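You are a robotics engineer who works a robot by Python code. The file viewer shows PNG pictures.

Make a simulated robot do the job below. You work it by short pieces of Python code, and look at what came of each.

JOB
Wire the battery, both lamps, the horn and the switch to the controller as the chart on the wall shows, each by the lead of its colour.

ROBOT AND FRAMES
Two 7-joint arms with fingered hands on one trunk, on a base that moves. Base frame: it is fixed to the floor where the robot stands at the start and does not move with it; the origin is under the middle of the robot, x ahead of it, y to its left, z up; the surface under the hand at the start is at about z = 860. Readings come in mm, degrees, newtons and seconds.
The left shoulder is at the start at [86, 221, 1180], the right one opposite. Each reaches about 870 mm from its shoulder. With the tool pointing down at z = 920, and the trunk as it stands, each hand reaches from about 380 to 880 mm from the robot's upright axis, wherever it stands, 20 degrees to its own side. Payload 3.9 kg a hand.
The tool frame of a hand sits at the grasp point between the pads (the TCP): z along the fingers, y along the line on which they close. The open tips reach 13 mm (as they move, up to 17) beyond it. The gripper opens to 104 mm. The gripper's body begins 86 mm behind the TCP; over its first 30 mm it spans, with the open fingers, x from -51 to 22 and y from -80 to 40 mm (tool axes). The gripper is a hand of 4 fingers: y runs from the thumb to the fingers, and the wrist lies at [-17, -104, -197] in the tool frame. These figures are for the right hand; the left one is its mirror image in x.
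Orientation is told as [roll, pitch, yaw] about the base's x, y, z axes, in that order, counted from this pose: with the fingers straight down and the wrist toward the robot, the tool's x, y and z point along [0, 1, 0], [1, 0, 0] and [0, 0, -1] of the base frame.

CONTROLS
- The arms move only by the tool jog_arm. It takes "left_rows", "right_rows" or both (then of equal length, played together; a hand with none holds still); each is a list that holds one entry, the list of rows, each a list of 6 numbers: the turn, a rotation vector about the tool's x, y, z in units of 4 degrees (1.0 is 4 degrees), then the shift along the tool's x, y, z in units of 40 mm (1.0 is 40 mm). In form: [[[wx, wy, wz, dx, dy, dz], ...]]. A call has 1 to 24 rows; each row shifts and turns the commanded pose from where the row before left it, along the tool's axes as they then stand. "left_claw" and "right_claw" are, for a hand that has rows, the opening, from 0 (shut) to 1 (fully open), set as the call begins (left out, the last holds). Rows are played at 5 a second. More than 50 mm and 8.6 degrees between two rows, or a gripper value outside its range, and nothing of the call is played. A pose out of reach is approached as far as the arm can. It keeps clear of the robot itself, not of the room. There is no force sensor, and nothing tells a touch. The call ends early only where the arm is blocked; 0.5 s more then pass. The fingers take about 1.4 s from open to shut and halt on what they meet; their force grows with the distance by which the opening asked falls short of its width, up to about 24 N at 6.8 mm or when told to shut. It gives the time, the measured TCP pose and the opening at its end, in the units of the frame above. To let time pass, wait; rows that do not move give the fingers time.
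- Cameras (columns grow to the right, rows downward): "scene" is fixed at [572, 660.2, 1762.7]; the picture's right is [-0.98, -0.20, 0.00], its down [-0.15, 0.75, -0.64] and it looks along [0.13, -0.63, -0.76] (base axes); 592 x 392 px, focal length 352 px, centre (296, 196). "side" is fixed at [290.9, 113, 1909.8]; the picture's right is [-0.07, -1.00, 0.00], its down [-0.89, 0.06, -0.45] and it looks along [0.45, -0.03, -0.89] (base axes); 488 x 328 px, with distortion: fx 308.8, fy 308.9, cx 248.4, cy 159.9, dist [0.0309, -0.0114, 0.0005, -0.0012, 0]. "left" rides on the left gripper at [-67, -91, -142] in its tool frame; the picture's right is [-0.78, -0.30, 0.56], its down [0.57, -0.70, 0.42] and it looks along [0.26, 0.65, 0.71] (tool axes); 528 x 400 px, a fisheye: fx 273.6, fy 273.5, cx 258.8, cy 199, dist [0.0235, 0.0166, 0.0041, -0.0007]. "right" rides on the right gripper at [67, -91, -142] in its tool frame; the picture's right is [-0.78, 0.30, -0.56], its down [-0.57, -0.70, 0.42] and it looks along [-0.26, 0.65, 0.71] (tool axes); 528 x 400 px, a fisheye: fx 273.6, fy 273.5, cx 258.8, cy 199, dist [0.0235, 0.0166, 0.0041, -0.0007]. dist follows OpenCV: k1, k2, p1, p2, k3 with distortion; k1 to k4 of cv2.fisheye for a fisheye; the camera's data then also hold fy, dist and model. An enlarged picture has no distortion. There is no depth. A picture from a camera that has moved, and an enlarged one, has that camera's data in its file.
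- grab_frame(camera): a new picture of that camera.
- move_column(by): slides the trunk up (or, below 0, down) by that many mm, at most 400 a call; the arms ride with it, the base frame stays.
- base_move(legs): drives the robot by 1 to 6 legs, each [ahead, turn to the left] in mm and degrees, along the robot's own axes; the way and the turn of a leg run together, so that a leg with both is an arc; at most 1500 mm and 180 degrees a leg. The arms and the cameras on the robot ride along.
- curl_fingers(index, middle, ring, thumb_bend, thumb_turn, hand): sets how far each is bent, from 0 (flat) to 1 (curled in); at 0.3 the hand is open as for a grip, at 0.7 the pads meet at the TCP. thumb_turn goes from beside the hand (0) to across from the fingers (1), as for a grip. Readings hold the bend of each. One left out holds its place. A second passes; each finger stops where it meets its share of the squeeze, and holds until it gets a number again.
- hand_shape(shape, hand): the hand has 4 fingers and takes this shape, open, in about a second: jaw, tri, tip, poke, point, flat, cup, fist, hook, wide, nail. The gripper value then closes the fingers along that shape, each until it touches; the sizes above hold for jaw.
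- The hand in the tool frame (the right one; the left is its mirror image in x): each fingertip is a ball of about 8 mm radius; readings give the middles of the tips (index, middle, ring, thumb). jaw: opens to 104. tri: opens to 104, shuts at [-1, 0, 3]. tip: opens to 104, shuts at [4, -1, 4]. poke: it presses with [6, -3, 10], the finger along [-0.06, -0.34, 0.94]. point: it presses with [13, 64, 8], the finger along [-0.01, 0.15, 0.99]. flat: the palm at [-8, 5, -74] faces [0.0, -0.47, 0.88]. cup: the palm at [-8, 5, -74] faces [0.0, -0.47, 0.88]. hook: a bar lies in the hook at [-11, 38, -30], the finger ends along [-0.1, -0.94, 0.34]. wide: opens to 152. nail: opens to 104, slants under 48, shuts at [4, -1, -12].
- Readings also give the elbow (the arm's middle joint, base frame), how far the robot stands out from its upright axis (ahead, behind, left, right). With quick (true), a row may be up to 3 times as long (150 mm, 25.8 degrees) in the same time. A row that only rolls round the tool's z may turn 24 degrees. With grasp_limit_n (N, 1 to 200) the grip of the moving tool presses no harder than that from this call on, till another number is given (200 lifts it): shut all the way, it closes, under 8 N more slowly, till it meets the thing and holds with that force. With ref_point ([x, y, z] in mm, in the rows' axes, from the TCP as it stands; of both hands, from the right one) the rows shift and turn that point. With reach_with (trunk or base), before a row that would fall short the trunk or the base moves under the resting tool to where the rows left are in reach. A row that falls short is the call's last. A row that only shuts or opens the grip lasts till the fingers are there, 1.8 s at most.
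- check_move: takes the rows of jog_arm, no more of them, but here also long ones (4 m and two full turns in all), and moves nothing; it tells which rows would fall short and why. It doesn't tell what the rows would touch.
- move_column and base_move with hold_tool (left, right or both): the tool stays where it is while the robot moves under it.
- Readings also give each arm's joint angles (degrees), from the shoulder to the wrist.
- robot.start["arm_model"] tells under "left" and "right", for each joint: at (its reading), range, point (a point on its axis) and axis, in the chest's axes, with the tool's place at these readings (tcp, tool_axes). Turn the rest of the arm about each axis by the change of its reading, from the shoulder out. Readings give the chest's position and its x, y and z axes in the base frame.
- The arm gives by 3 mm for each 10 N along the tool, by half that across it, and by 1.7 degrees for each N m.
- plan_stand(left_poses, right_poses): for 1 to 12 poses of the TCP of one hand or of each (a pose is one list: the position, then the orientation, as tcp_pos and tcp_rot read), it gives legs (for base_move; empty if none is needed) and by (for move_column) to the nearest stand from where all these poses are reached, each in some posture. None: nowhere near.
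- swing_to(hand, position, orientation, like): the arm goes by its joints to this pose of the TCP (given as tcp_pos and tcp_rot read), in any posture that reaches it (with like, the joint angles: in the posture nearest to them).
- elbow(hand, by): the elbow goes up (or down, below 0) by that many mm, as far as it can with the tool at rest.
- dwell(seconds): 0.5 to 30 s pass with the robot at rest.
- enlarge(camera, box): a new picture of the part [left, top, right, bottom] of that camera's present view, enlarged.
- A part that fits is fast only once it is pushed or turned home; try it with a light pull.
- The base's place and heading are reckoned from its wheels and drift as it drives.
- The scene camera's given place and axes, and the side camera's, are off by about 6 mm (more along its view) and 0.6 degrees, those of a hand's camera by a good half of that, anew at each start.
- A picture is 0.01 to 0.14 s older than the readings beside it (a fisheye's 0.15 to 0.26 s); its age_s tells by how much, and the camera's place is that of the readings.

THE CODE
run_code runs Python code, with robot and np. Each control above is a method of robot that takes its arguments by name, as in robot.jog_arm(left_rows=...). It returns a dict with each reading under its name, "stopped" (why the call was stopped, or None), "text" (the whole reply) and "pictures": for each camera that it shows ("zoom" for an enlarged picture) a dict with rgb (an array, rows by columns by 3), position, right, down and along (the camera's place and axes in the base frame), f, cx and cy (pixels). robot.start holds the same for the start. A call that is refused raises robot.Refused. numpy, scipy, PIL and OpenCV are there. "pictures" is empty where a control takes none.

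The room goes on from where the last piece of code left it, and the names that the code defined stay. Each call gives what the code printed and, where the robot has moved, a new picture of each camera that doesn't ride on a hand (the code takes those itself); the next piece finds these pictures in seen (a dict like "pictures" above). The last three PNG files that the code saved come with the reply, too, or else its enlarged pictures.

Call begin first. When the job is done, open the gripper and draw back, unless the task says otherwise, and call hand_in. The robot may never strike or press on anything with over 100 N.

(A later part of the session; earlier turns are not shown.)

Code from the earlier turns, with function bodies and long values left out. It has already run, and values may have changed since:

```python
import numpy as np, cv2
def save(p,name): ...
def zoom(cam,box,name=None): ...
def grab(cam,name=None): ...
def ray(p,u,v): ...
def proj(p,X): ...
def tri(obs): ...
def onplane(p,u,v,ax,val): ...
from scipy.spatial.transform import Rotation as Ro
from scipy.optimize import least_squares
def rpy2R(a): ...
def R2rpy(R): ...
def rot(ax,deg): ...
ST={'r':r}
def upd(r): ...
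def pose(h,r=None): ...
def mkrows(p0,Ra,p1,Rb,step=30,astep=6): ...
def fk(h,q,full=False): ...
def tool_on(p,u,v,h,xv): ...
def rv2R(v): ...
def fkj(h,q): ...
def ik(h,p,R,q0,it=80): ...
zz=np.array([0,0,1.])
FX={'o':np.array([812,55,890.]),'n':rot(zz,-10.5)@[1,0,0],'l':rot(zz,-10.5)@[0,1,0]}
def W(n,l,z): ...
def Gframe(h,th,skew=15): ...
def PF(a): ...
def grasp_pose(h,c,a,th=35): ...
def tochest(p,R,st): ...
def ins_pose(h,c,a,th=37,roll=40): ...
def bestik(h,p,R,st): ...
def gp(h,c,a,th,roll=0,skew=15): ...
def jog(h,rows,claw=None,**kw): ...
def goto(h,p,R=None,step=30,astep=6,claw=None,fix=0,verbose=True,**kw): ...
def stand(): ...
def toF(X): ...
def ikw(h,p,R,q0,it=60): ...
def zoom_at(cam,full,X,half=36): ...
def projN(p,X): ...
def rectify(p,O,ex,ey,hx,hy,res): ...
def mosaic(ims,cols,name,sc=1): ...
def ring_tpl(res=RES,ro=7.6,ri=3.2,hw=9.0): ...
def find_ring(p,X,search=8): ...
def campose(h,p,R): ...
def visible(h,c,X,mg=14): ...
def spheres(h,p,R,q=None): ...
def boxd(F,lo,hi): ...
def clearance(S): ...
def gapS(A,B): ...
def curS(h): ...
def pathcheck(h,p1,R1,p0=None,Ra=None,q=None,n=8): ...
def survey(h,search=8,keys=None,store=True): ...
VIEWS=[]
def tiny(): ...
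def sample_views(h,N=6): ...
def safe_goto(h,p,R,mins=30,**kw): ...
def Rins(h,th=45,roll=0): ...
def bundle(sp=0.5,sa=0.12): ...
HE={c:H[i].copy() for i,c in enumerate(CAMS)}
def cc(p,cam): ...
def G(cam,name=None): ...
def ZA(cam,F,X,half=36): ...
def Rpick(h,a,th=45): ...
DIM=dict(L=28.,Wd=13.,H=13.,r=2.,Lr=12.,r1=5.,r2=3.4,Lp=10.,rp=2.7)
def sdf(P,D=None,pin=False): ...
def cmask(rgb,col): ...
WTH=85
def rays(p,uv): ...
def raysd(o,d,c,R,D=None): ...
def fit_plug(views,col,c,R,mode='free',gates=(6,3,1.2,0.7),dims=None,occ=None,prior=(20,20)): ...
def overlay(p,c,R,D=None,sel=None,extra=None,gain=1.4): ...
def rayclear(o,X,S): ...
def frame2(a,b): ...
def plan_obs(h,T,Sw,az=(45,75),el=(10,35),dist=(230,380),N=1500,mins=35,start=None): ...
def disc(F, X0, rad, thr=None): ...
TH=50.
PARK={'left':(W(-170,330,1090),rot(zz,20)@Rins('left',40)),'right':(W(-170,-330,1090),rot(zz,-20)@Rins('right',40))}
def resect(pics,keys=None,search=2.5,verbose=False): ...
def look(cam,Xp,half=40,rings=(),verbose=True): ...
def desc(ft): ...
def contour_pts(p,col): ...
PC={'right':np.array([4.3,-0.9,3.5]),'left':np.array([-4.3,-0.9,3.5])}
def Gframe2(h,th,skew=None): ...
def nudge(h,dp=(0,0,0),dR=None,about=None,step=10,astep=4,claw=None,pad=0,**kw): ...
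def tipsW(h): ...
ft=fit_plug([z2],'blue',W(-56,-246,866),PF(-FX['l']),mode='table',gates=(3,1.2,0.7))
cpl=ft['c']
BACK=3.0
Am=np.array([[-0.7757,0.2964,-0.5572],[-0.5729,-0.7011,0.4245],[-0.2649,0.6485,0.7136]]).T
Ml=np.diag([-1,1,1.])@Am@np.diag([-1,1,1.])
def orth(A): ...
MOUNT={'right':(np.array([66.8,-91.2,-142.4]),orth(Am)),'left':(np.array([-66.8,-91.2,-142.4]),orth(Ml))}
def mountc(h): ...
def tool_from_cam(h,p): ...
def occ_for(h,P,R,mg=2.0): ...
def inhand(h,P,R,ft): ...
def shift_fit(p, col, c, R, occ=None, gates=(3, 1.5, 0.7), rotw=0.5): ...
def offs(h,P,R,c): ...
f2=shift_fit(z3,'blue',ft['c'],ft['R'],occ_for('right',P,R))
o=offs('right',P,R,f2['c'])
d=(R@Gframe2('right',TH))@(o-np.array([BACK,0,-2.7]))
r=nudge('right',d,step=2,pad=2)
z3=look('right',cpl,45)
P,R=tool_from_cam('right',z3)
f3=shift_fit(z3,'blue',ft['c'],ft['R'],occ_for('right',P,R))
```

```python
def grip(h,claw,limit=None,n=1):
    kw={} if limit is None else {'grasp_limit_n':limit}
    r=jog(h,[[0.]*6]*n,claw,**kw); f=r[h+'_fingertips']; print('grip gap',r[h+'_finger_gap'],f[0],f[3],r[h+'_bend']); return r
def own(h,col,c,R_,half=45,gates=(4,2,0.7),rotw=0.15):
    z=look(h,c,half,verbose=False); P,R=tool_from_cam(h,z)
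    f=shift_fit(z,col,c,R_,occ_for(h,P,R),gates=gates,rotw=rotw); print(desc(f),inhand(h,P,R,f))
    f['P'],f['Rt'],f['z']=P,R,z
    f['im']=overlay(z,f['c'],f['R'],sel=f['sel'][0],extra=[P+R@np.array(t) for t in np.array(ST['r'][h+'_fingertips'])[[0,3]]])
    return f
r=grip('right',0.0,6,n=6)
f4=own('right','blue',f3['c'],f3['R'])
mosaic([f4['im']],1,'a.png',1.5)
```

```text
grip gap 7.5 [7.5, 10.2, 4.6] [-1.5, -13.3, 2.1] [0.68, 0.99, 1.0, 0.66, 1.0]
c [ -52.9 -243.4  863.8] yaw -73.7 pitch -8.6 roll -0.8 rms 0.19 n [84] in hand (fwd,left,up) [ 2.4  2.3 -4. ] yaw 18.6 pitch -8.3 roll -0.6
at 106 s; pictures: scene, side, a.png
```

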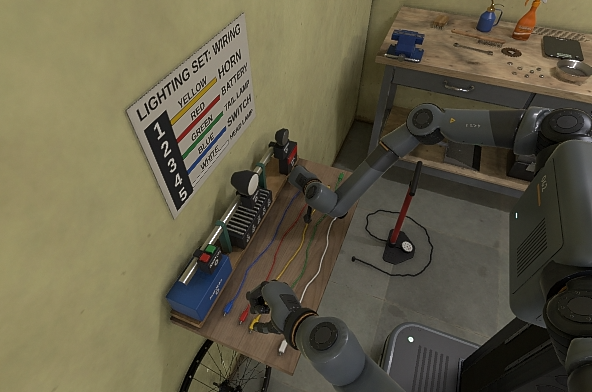

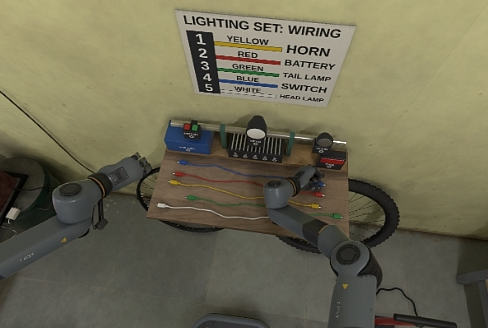

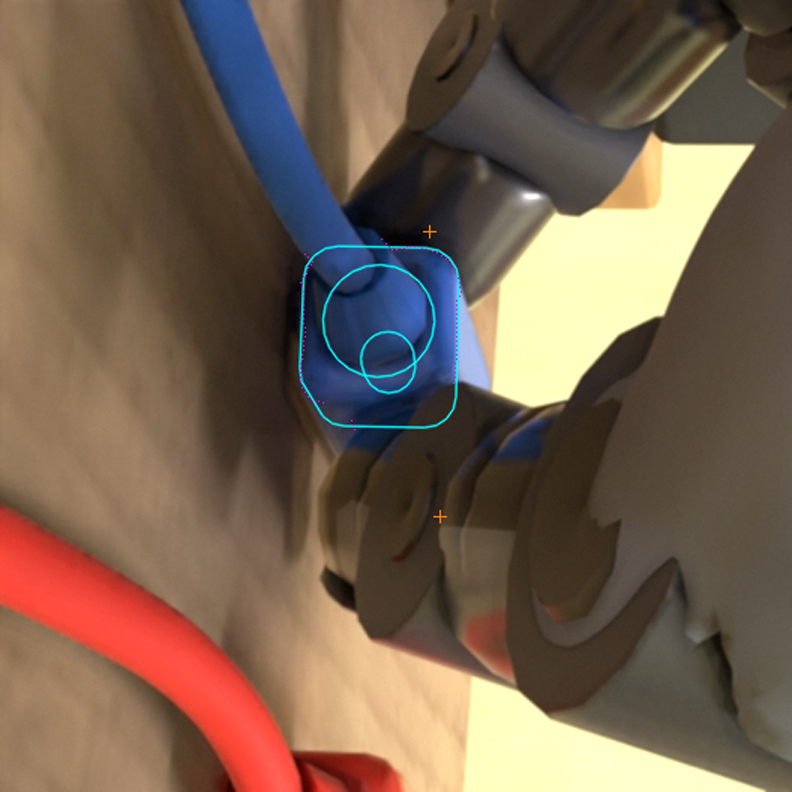

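```python
im=f4['z']['rgb'].astype(float)
for u,v in [(315,245),(290,200),(240,270),(215,240),(250,290),(290,160),(200,100),(100,200),(360,290)]:
    c=im[v-1:v+2,u-1:u+2].mean((0,1)); print((u,v),c.round(),round((c[2]-c[0])/(c.sum()+12),2))
r=grip('right',0.0,12,n=3)
r=nudge('right',zz*12,step=4); print(r['right_finger_gap'],r['right_fingertips'])
r=grip('right',0.0,200,n=4)
z=look('right',f3['c']+zz*12,45); save(z,'a.png')
```

```text
(315, 245) [124. 136. 170.] 0.11
(290, 200) [24. 45. 90.] 0.39
(240, 270) [16. 29. 56.] 0.35
(215, 240) [21. 34. 65.] 0.33
(250, 290) [14. 25. 43.] 0.3
(290, 160) [21. 20. 23.] 0.03
(200, 100) [ 35.  58. 102.] 0.33
(100, 200) [82. 65. 48.] -0.16
(360, 290) [28. 27. 32.] 0.04
grip gap 6.1 [8.0, 8.7, 3.8] [-1.5, -13.3, 2.1] [0.68, 1.0, 1.0, 0.66, 1.0]
6.1 [[5.8, 2.9, 2.4], [-11.4, -2.5, -57.0], [-30.2, -4.5, -63.4], [0.5, -7.5, 1.0]]
grip gap 0.1 [6.2, -9.3, -1.0] [-5.4, 3.7, -1.4] [0.75, 0.97, 1.0, 0.72, 1.0]
at 109 s; pictures: scene, side, a.png
```

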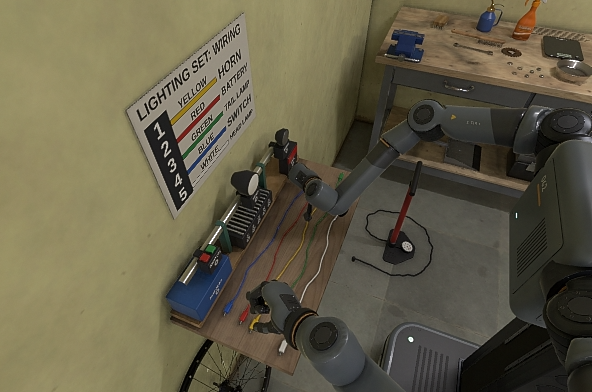

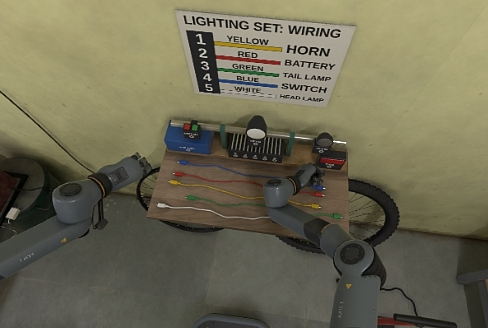

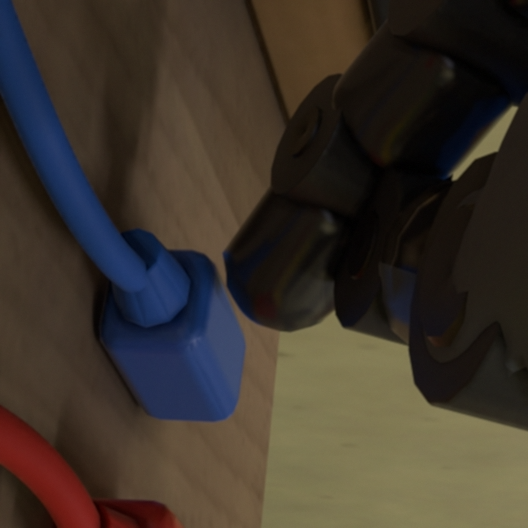

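```python
grip('right',0.2,200,n=3)
r=nudge('right',zz*60-FX['n']*25,step=15)
safe_goto('right',W(-150,-160,1000),rpy2R([-20,0,5]),mins=15)
Rv=rpy2R([0,0,-10.7+42]); pv=W(-130,-100,990)
safe_goto('right',pv,Rv,claw=0.13)
ob=plan_obs('left',pv,curS('right'),az=(45,52),el=(-3,5),dist=(230,330))
safe_goto('left',*ob); upd(robot.dwell(seconds=0.6))
def handview(name,half=38):
    F=G('left'); P,R=pose('right'); z=ZA('left',F,P+R@np.array([4,0,-10]),half)
    im=rectify(z,P+R@np.array([8,0,-10]),R[:,1],R[:,2],38,30,0.1); im=np.clip((im/255.)**0.6*300,0,255).astype('uint8')
    for y in range(-30,31,10): cv2.line(im,(380+y*10,0),(380+y*10,600),(255,0,0),1)
    for t in range(-30,21,10): cv2.line(im,(0,400+t*10),(760,400+t*10),(0,100,255),1)
    f=ST['r']['right_fingertips']; print(name,f,ST['r']['right_finger_gap'],R.T@(P-z['position']))
    for t in (f[0],f[3]): cv2.circle(im,(int(380+t[1]*10),int(400+t[2]*10)),80,(0,255,0),1)
    return im
i1=handview('tip')
upd(robot.hand_shape(shape='nail',hand='right')); grip('right',0.12,n=4)
i2=handview('nail')
mosaic([i1,i2],2,'a.png')
```

```text
grip gap 20.0 [8.1, 17.6, 4.1] [-0.3, -19.0, 2.7] [0.62, 0.93, 0.95, 0.62, 1.0]
right err [-1.  -0.  -0.8] 0.49 q [ 78.  70. -97. 120.  35. -62.  67.] elbow [ 288. -248. 1301.]
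right err [ 1.6 -0.6  0.1] 0.49 q [ 82.  67. -97. 107.  74. -30.  26.] elbow [ 302. -240. 1316.]
obs left [-104.   35.  953.] [ 12. -39. -58.] az,el,D 51 1 232 {'table': 69, 'dev': 84, 'wall': 172, 'arm': 69, 'err': 0, 'marg': 22} [ 28.  37. -52.  90. -24.  -9.  62.]
left err [-1.7  2.2 -2.7] 0.55 q [ 27.  37. -52.  92. -20. -11.  56.] elbow [ 364.  548. 1061.]
tip [[8.0, 12.0, 3.9], [-11.6, -2.7, -45.8], [-30.0, -7.8, -54.7], [0.1, -15.8, 2.9]] 10.1 [-235.26  -12.26    0.66]
grip gap 12.3 [7.9, 12.5, -11.9] [1.2, -15.9, -13.1] [0.73, 0.93, 0.95, 0.5, 1.0]
nail [[7.9, 12.5, -11.9], [-11.6, -2.7, -45.8], [-29.8, -6.3, -53.7], [1.2, -15.9, -13.1]] 12.3 [-235.29  -12.4     0.76]
at 123 s; pictures: scene, side, a.png
```

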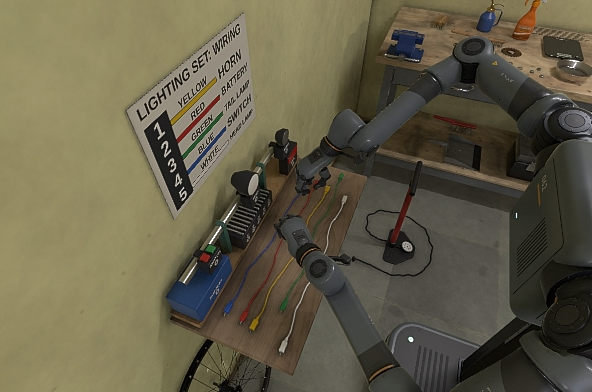

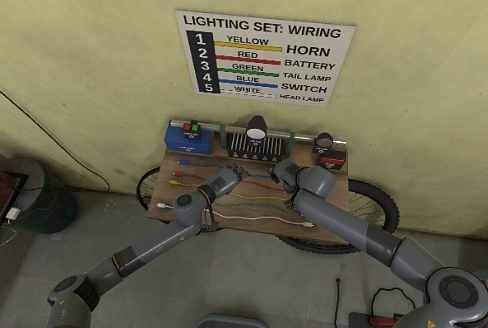

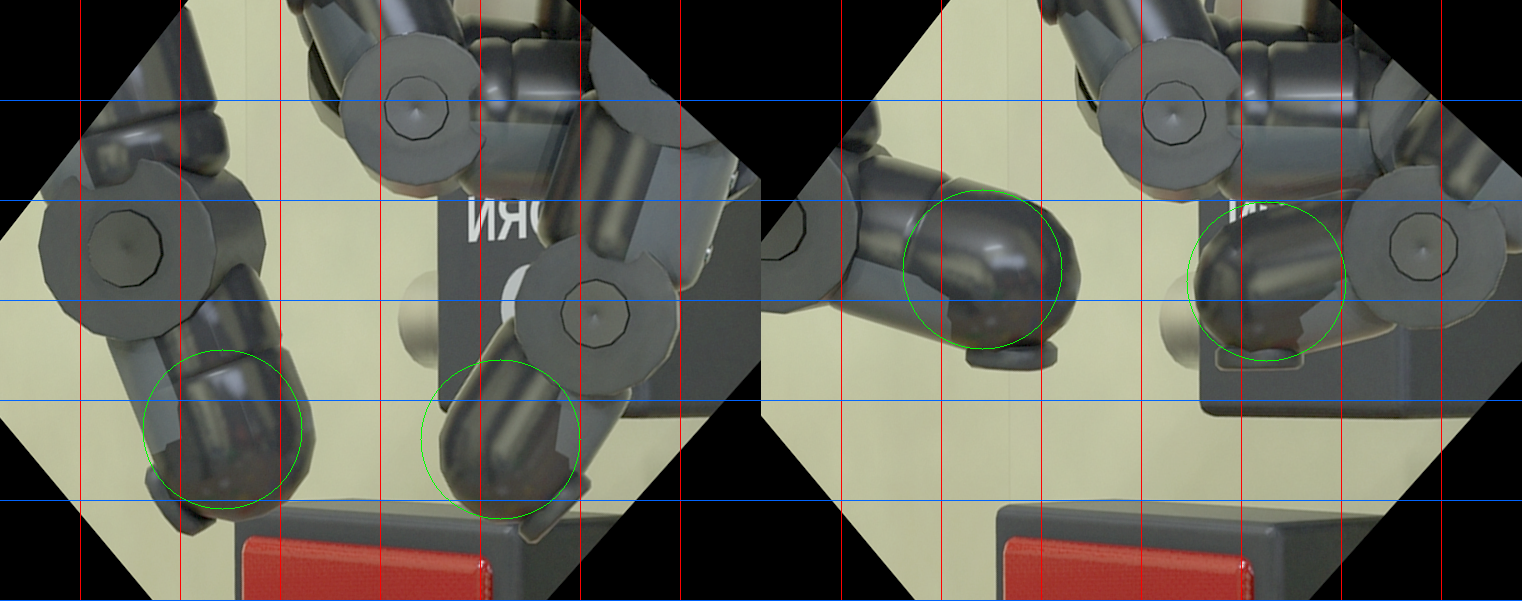

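```python
def cmask(rgb,col):
    im=cv2.GaussianBlur(rgb.astype('float32'),(0,0),0.8); R,Gc,B=im[...,0],im[...,1],im[...,2]; S=R+Gc+B+20
    if col=='blue': return (B-R)/S-0.075
    if col=='red': return (R-Gc)/S-0.2
    if col=='green': return (Gc-R)/S-0.075
    if col=='yellow': return (Gc-B)/S-0.21
    if col=='white': return (np.minimum(np.minimum(R,Gc),B)-WTH)/255
upd(robot.hand_shape(shape='tip',hand='right')); grip('right',0.22,n=3)
safe_goto('left',*PARK['left'])
def topfit(cam,col,c,a,half=34):
    z=look(cam,c,half,verbose=False); f=fit_plug([z],col,c,PF(a),mode='table',gates=(10,5,2.5,1.2)); print(cam,desc(f)); f['z']=z; f['im']=overlay(z,f['c'],f['R'],sel=f['sel'][0]); return f
fs_=topfit('side','green',W(-170,-305,866),-FX['l'])
safe_goto('right',*gp('right',W(-150,-260,980),rot(zz,-50)@FX['n'],TH))
a=fs_['R'][:,0]
safe_goto('right',*gp('right',fs_['c']+zz*55,a,TH),mins=20); upd(robot.dwell(seconds=0.5))
fg=topfit('right','green',fs_['c'],a,40)
mosaic([fs_['im'],fg['im']],2,'a.png')
```

```text
grip gap 24.1 [8.1, 17.7, 3.4] [0.4, -20.9, 3.0] [0.62, 0.93, 0.95, 0.61, 1.0]
left err [0.8 0.9 0.1] 0.64 q [ 59. 107. -82. 126.  15.  -8.  34.] elbow [ 287.  700. 1341.]
numpy/_core/fromnumeric.py:3860: RuntimeWarning: Mean of empty slice.
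  return _methods._mean(a, axis=axis, dtype=dtype,
numpy/_core/_methods.py:144: RuntimeWarning: invalid value encountered in scalar divide
  ret = ret.dtype.type(ret / rcount)
side c [-170. -305.  866.] yaw -90.0 pitch 0.0 roll 0.0 rms nan n [0]
right err [-0.  -0.9 -0.7] 0.12 q [ 61.  81. -99. 119. -15. -59.  69.] elbow [ 216. -286. 1268.]
right err [ 0.5  2.  -0.6] 0.34 q [ 55.  60. -93. 105.   6. -96.  78.] elbow [ 282. -245. 1196.]
right c [-169.4 -306.1  866. ] yaw -89.9 pitch 0.0 roll 0.0 rms 0.04 n [152]
at 133 s; pictures: scene, side, a.png
```

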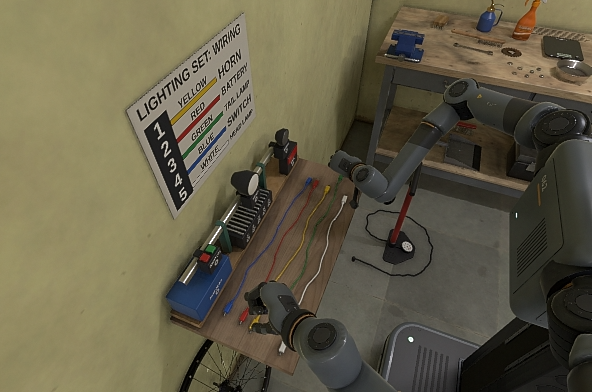

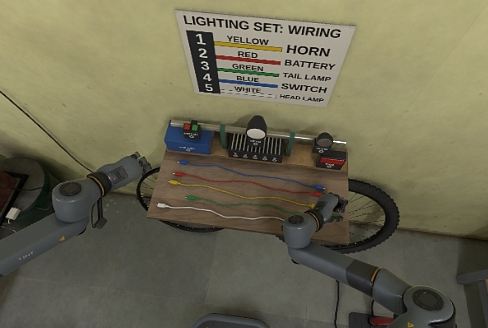

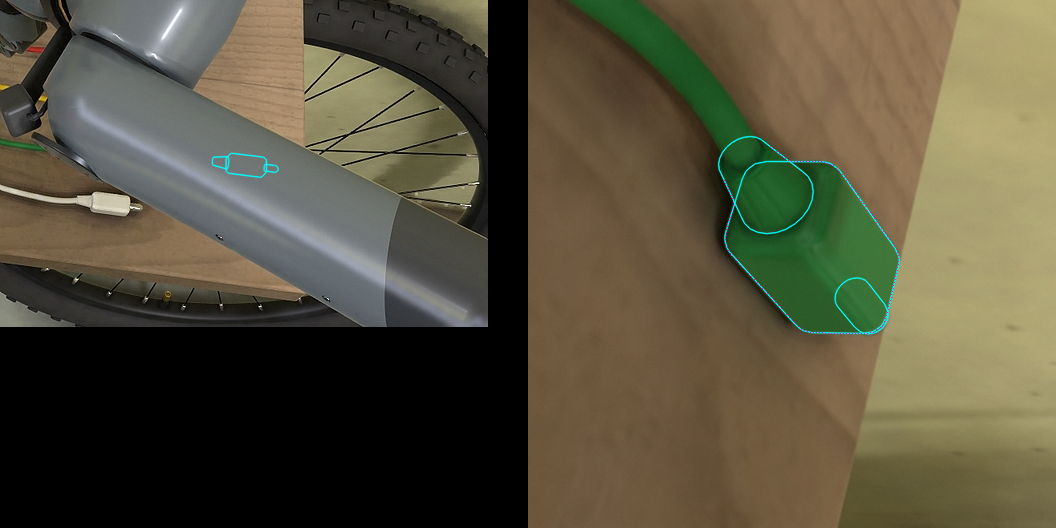

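```python
def to_grasp(h,f,back,up,th=None,step=12):
    P,R=tool_from_cam(h,f['z']); a=f['R'][:,0].copy(); a[2]=0; a/=np.linalg.norm(a)
    pg,Rg=gp(h,f['c']-back*a+zz*up,a,th or TH)
    return jog(h,mkrows(P,R,pg,Rg,step,4))
r=to_grasp('right',fg,1.0,8); print(tipsW('right'),r['right_fingertips'])
f1=own('right','green',fg['c'],fg['R'],rotw=0.5)
for i in range(4):
    r=nudge('right',-zz*1.2,pad=1); f=r['right_fingertips']; print(tipsW('right')[:,2],f[0],f[3])
f2=own('right','green',fg['c'],fg['R'],rotw=0.5)
mosaic([f1['im'],f2['im']],2,'a.png',1.4)
```

```text
[[-147.86 -303.93  875.92]
 [-187.12 -303.32  873.22]] [[8.1, 17.7, 3.4], [-11.2, -2.5, -46.2], [-30.3, -7.2, -53.8], [0.4, -20.9, 3.0]]
c [-169.9 -306.2  865.6] yaw -89.8 pitch 0.3 roll 0.2 rms 0.09 n [114] in hand (fwd,left,up) [ 1.6 -1.2 -9.2] yaw 0.1 pitch -0.1 roll 0.1
[875.35 872.59] [8.1, 17.7, 3.4] [0.4, -20.9, 3.0]
[872.92 870.22] [8.1, 17.7, 3.4] [0.4, -20.9, 3.0]
[873.55 870.79] [8.1, 17.7, 3.4] [0.4, -20.9, 3.0]
[873.35 870.85] [8.1, 17.7, 3.4] [0.9, -19.5, 2.5]
c [-169.4 -305.9  865.2] yaw -89.8 pitch 0.4 roll 0.1 rms 0.09 n [96] in hand (fwd,left,up) [ 1.4 -0.7 -4.1] yaw 0.2 pitch 0.1 roll 0.0
at 137 s; pictures: scene, side, a.png
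```

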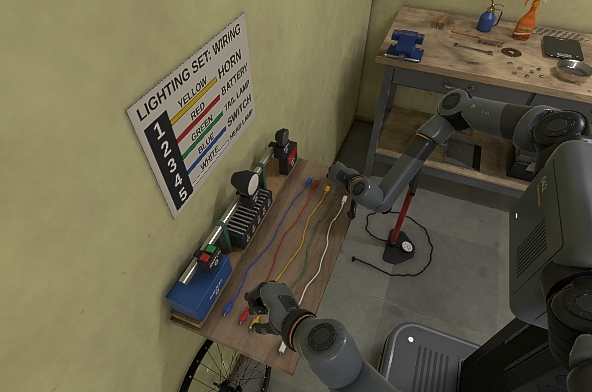

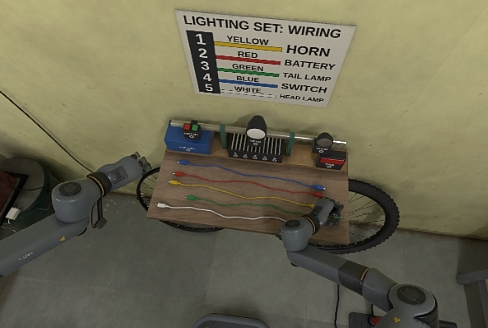

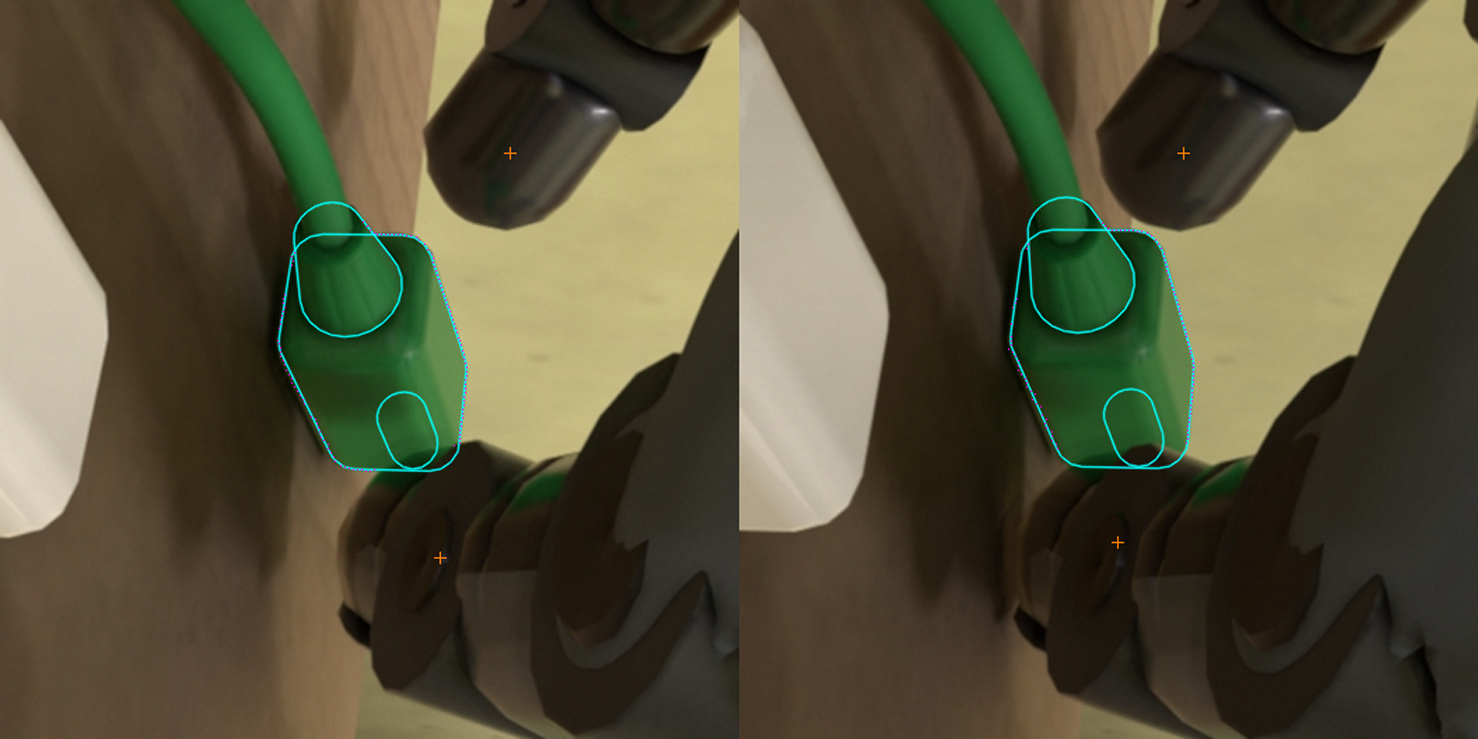

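```python
r=nudge('right',-zz*1.6,pad=1); f=r['right_fingertips']; print(tipsW('right')[:,2],f[0],f[3])
r=grip('right',0.04,4,n=6)
f3=own('right','green',fg['c'],fg['R'],rotw=0.3)
r=nudge('right',zz*9,step=4.5); print(r['right_finger_gap'],r['right_fingertips'])
f4=own('right','green',f3['c']+zz*8,f3['R'],rotw=0.3)
r=upd(robot.dwell(seconds=2)); print(r['right_finger_gap'],r['right_fingertips'])
f5=own('right','green',f4['c'],f4['R'],rotw=0.3)
mosaic([f3['im'],f4['im'],f5['im']],3,'a.png',1.1)
```

```text
[871.82 870.42] [8.1, 17.7, 3.4] [-0.9, -20.5, 2.6]
grip gap 5.1 [7.8, 12.1, 4.7] [-1.2, -12.6, 2.7] [0.66, 0.96, 0.99, 0.68, 1.0]
c [-168.  -305.2  864.5] yaw -90.2 pitch -3.6 roll -0.3 rms 0.29 n [46] in hand (fwd,left,up) [ 0.6 -0.4 -2.6] yaw -0.2 pitch -3.9 roll -0.4
5.0 [[7.8, 12.1, 4.7], [-10.2, -2.7, -50.6], [-29.5, -7.3, -58.9], [-1.2, -12.6, 2.7]]
c [-166.6 -305.   874.9] yaw -89.6 pitch 1.0 roll -1.3 rms 0.18 n [92] in hand (fwd,left,up) [-0.1  0.3 -2.2] yaw 0.3 pitch 0.6 roll -1.4
6.5 [[7.8, 12.1, 4.7], [-10.4, -3.1, -52.3], [-29.6, -5.7, -58.9], [-1.2, -12.6, 2.7]]
c [-166.4 -304.9  874.9] yaw -89.1 pitch 1.1 roll -2.5 rms 0.12 n [94] in hand (fwd,left,up) [ 0.   0.2 -2. ] yaw 0.9 pitch 0.7 roll -2.6
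at 142 s; pictures: scene, side, a.png
```

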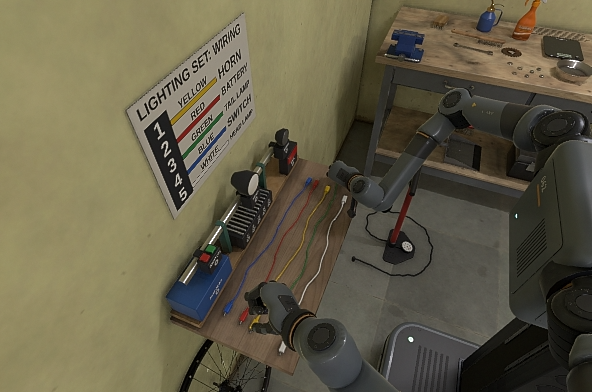

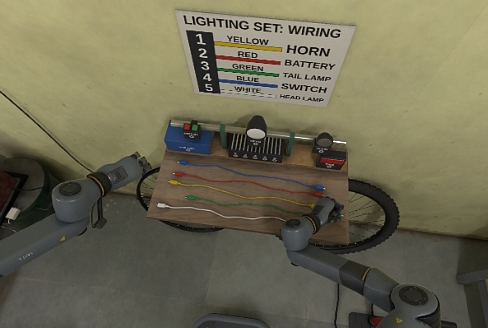

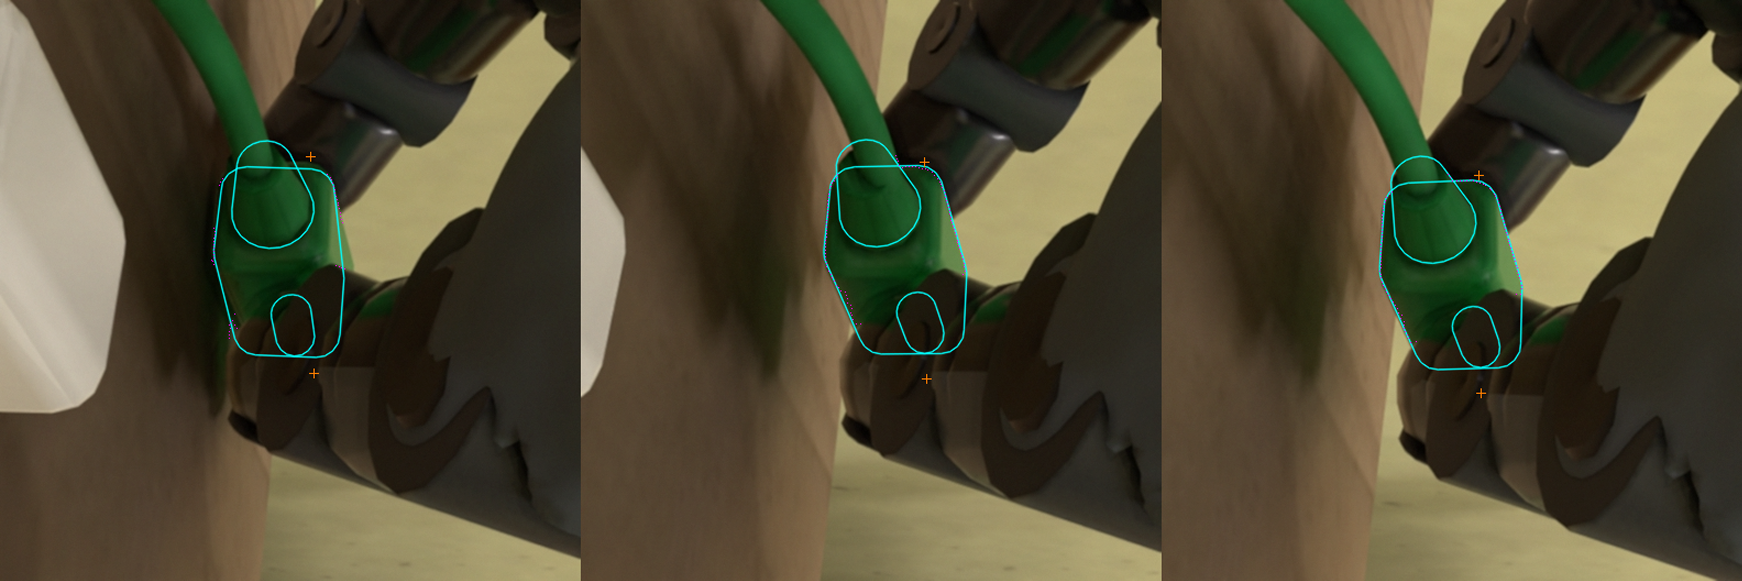

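```python
ims=[];f=f5
for N in (8,12):
    r=grip('right',0.0,N,n=3); upd(robot.dwell(seconds=1.5))
    f=own('right','green',f['c'],f['R'],rotw=0.2); ims.append(f['im'])
    print(ST['r']['right_fingertips'],ST['r']['right_finger_gap'])
    if abs(offs('right',f['P'],f['Rt'],f['c'])[2])>3.2: break
mosaic(ims,2,'a.png',1.4)
```

```text
grip gap 6.4 [8.0, 10.9, 5.4] [-1.2, -12.6, 2.7] [0.66, 0.97, 0.99, 0.68, 1.0]
c [-166.6 -305.   875. ] yaw -88.1 pitch 0.9 roll -3.2 rms 0.11 n [91] in hand (fwd,left,up) [ 0.1 -0.  -2. ] yaw 1.8 pitch 0.5 roll -3.4
[[8.0, 10.9, 5.4], [-11.0, -3.0, -53.4], [-30.4, -6.4, -61.0], [-1.2, -12.6, 2.7]] 6.4
grip gap 7.5 [8.1, 10.5, 3.8] [-1.2, -12.6, 2.7] [0.67, 1.0, 1.0, 0.68, 1.0]
c [-166.4 -304.9  875.1] yaw -85.7 pitch 0.7 roll -3.1 rms 0.14 n [89] in hand (fwd,left,up) [ 0.   0.3 -1.9] yaw 4.2 pitch 0.3 roll -3.3
[[8.1, 10.5, 3.8], [-11.2, -2.5, -56.1], [-29.5, -4.7, -62.7], [-1.2, -12.6, 2.7]] 7.5
at 147 s; pictures: scene, side, a.png
```

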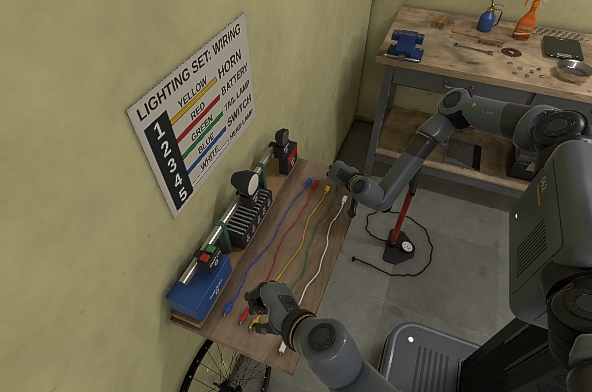

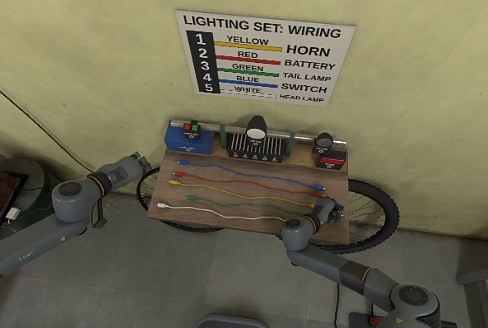

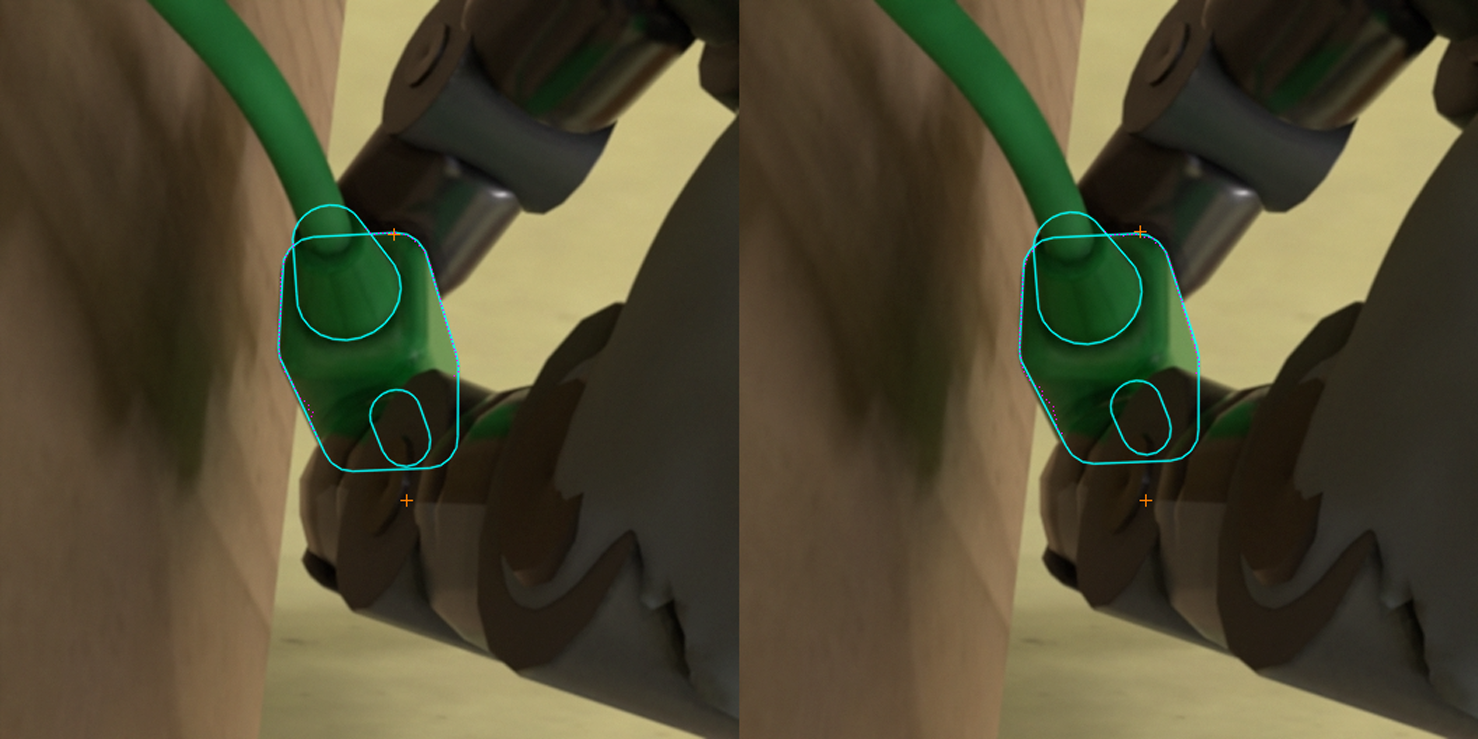

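```python
ims=[]
upd(robot.dwell(seconds=4)); f=own('right','green',f['c'],f['R'],rotw=0.2); ims.append(f['im']); print(ST['r']['right_fingertips'],ST['r']['right_finger_gap'])
r=grip('right',0.0,17,n=3); upd(robot.dwell(seconds=2))
f=own('right','green',f['c'],f['R'],rotw=0.2); ims.append(f['im']); print(ST['r']['right_fingertips'],ST['r']['right_finger_gap'])
mosaic(ims,2,'a.png',1.4)
```

```text
c [-166.3 -304.9  875.1] yaw -85.2 pitch 0.6 roll -3.1 rms 0.14 n [90] in hand (fwd,left,up) [-0.   0.3 -1.9] yaw 4.8 pitch 0.2 roll -3.2
[[8.1, 10.5, 3.8], [-11.2, -2.5, -56.1], [-29.5, -4.7, -62.7], [-1.2, -12.6, 2.7]] 7.5
grip gap 7.5 [8.1, 10.5, 3.8] [-1.2, -12.6, 2.7] [0.68, 1.0, 1.0, 0.68, 1.0]
c [-166.3 -304.9  875.1] yaw -85.1 pitch 0.5 roll -3.1 rms 0.16 n [90] in hand (fwd,left,up) [ 0.   0.3 -1.8] yaw 4.8 pitch 0.1 roll -3.2
[[8.1, 10.5, 3.8], [-11.2, -1.8, -57.0], [-29.5, -5.2, -64.0], [-1.2, -12.6, 2.7]] 7.5
at 154 s; pictures: scene, side, a.png
```

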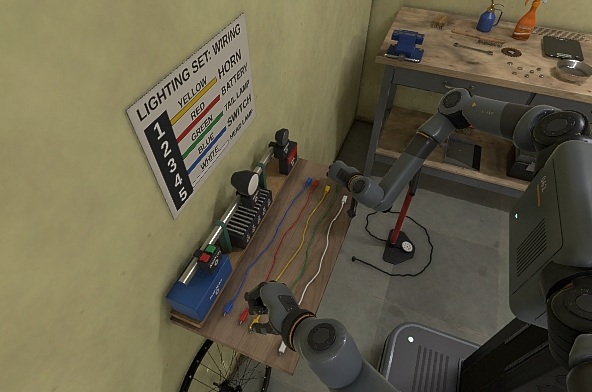

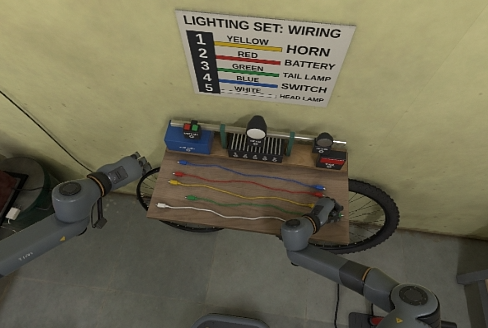

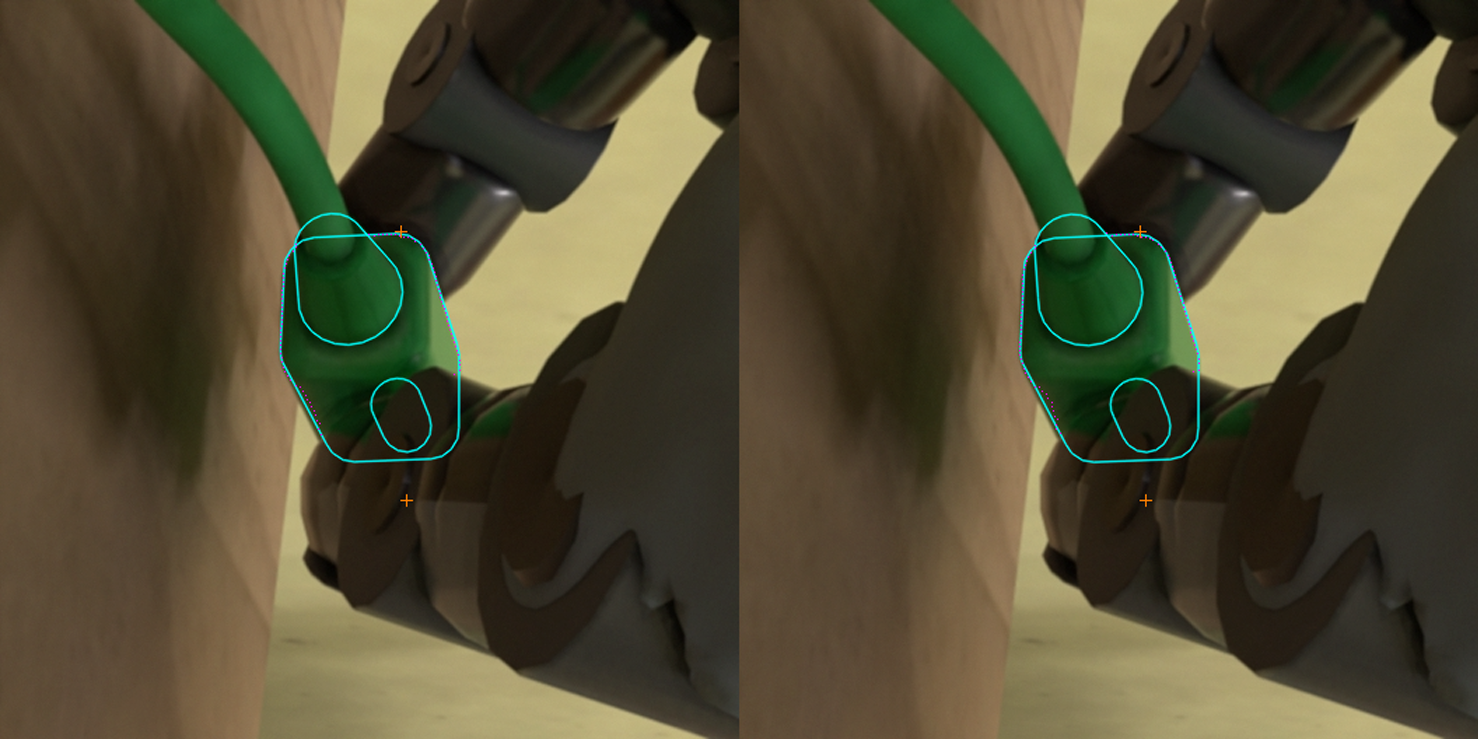

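```python
r=grip('right',0.0,5,n=2)
r=nudge('right',-zz*8.3,step=4)
r=grip('right',0.2,5,n=4)
r=nudge('right',zz*55,step=12); upd(robot.dwell(seconds=0.4))
fg=topfit('right','green',fg['c'],fg['R'][:,0],40)
def hover(h,col,c,a,up=55,claw=0.18,dn=0):
    safe_goto(h,*gp(h,c+zz*up+FX['n']*dn,a,TH),mins=8,claw=claw); upd(robot.dwell(seconds=0.5))
    return topfit(h,col,c,a,40)
fb=hover('right','blue',W(-56,-246,866),-FX['l'],dn=-8)
mosaic([fg['im'],fb['im']],2,'a.png')
```

```text
grip gap 7.3 [7.6, 11.9, 3.6] [-0.5, -13.3, 2.9] [0.67, 0.98, 1.0, 0.68, 1.0]
grip gap 21.7 [7.7, 18.4, 3.5] [0.6, -20.2, 3.3] [0.62, 0.93, 0.95, 0.61, 1.0]
Traceback (most recent call last):
  File "code44", line 4, in <module>
    r=nudge('right',zz*55,step=12); upd(robot.dwell(seconds=0.4))
                                        ~~~~~~~~~~~^^^^^^^^^^^^^
Refused: 0.4 is not a number from 0.5 to 30
at 159 s; pictures: scene, side
```

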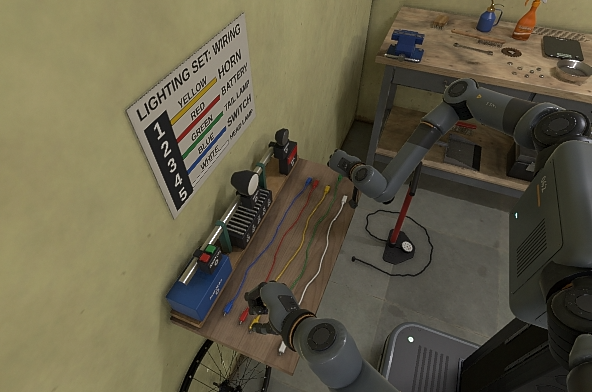

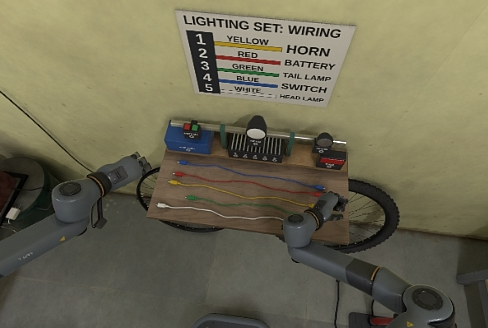

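```python
def wait(t=0.5): return upd(robot.dwell(seconds=t))
wait(); fg=topfit('right','green',fg['c'],fg['R'][:,0],40)
def hover(h,col,c,a,up=55,claw=0.18,dn=0):
    safe_goto(h,*gp(h,c+zz*up+FX['n']*dn,a,TH),mins=5,claw=claw); wait()
    return topfit(h,col,c,a,40)
fb=hover('right','blue',W(-56,-246,866),-FX['l'],dn=-8)
def align(h,f,tgt,step=3):
    o=offs(h,f['P'],f['Rt'],f['c']); d=(f['Rt']@Gframe2(h,TH))@(o-np.array(tgt,float)); return nudge(h,d,step=step,pad=1)
r=to_grasp('right',fb,3.0,9,step=10)
f1=own('right','blue',fb['c'],fb['R'],rotw=0.5)
r=align('right',f1,(3,-1,-2.4),step=2); print(r['right_fingertips'],r['right_finger_gap'])
f2=own('right','blue',fb['c'],fb['R'],rotw=0.5,half=55)
mosaic([fb['im'],f1['im'],f2['im']],3,'a.png',1.1)
```

```text
right c [-168.  -306.8  866. ] yaw -88.9 pitch 0.0 roll 0.0 rms 0.09 n [148]
right err [-1.6 -2.6 -0.9] 0.18 q [ 62.  40. -91.  77.  13. -89.  71.] elbow [ 351. -169. 1178.]
right c [ -70.  -243.9  866. ] yaw -95.3 pitch 0.0 roll 0.0 rms 0.05 n [171]
c [ -70.2 -244.   866. ] yaw -95.5 pitch 0.4 roll -0.1 rms 0.12 n [113] in hand (fwd,left,up) [  2.4  -0.6 -10. ] yaw -0.1 pitch 0.4 roll 0.3
[[8.0, 16.8, 4.6], [-11.5, -3.6, -46.4], [-30.3, -7.0, -54.3], [-0.8, -17.3, 3.0]] 17.9
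c [ -71.  -244.3  865.9] yaw -95.1 pitch 0.7 roll 0.2 rms 0.15 n [80] in hand (fwd,left,up) [ 3.3 -0.6 -2.7] yaw 0.2 pitch 0.7 roll 0.5
at 164 s; pictures: scene, side, a.png
```

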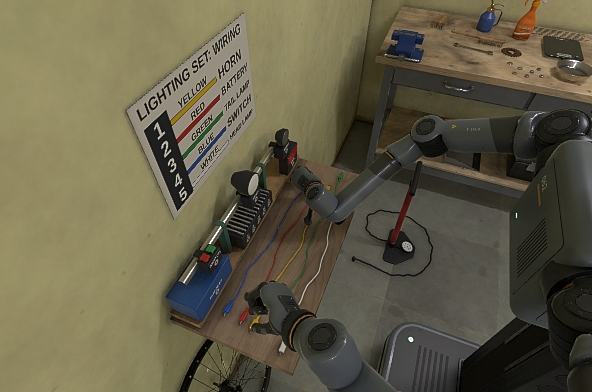

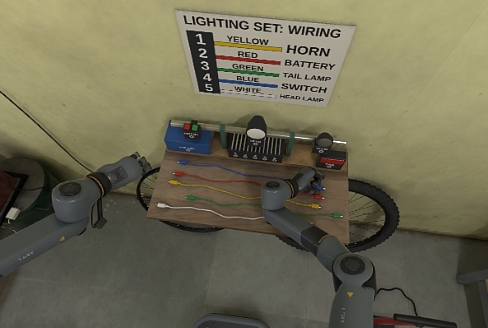

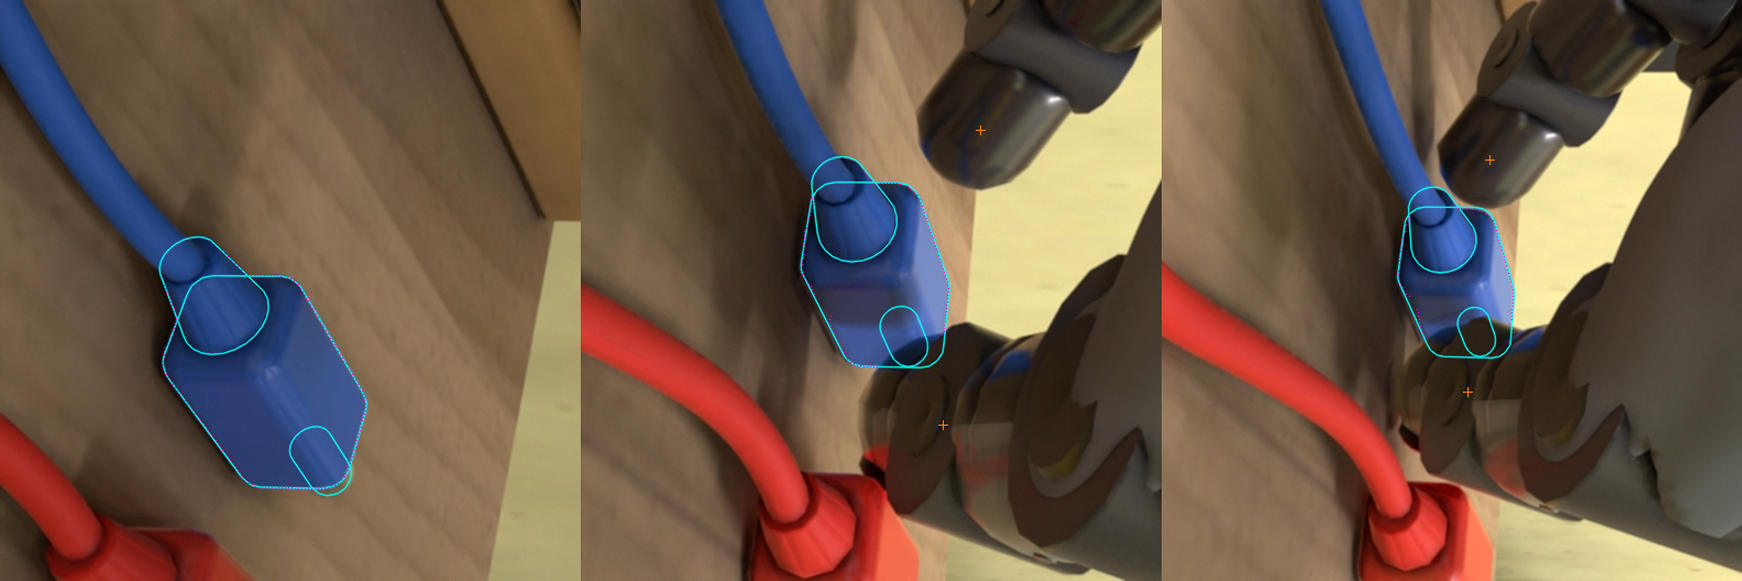

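```python
def close_lift(h,col,f):
    r=grip(h,0.04,4,n=6)
    r=nudge(h,zz*9,step=4.5)
    g=own(h,col,f['c']+zz*8.5,f['R'],rotw=0.3); ims=[g['im']]
    o=offs(h,g['P'],g['Rt'],g['c'])
    if o[2]<-3.6 or min(g['n'])<40: print('poor grip'); mosaic(ims,2,'a.png',1.3); return g
    grip(h,0.0,9,n=3); grip(h,0.0,16,n=3); wait(1.5)
    g=own(h,col,g['c'],g['R'],rotw=0.15); ims.append(g['im']); mosaic(ims,2,'a.png',1.3); return g
nudge('right',-zz*0.5)
g=close_lift('right','blue',f2)
```

```text
grip gap 6.6 [8.4, 10.9, 4.5] [-0.7, -13.3, 2.8] [0.67, 0.98, 1.0, 0.67, 1.0]
c [ -70.  -243.7  872.9] yaw -95.3 pitch 0.1 roll -2.0 rms 0.08 n [73] in hand (fwd,left,up) [ 3.3 -1.4 -2.2] yaw 0.0 pitch 0.2 roll -1.7
grip gap 6.3 [7.9, 9.5, 4.8] [-1.2, -14.5, 2.5] [0.67, 0.98, 1.0, 0.67, 1.0]
grip gap 7.4 [7.9, 10.3, 3.9] [-1.1, -13.1, 2.8] [0.68, 1.0, 1.0, 0.66, 1.0]
c [ -69.6 -243.6  873.4] yaw -91.8 pitch -0.2 roll -4.6 rms 0.18 n [77] in hand (fwd,left,up) [ 3.2 -1.3 -1.6] yaw 3.5 pitch -0.1 roll -4.3
at 170 s; pictures: scene, side, a.png
```

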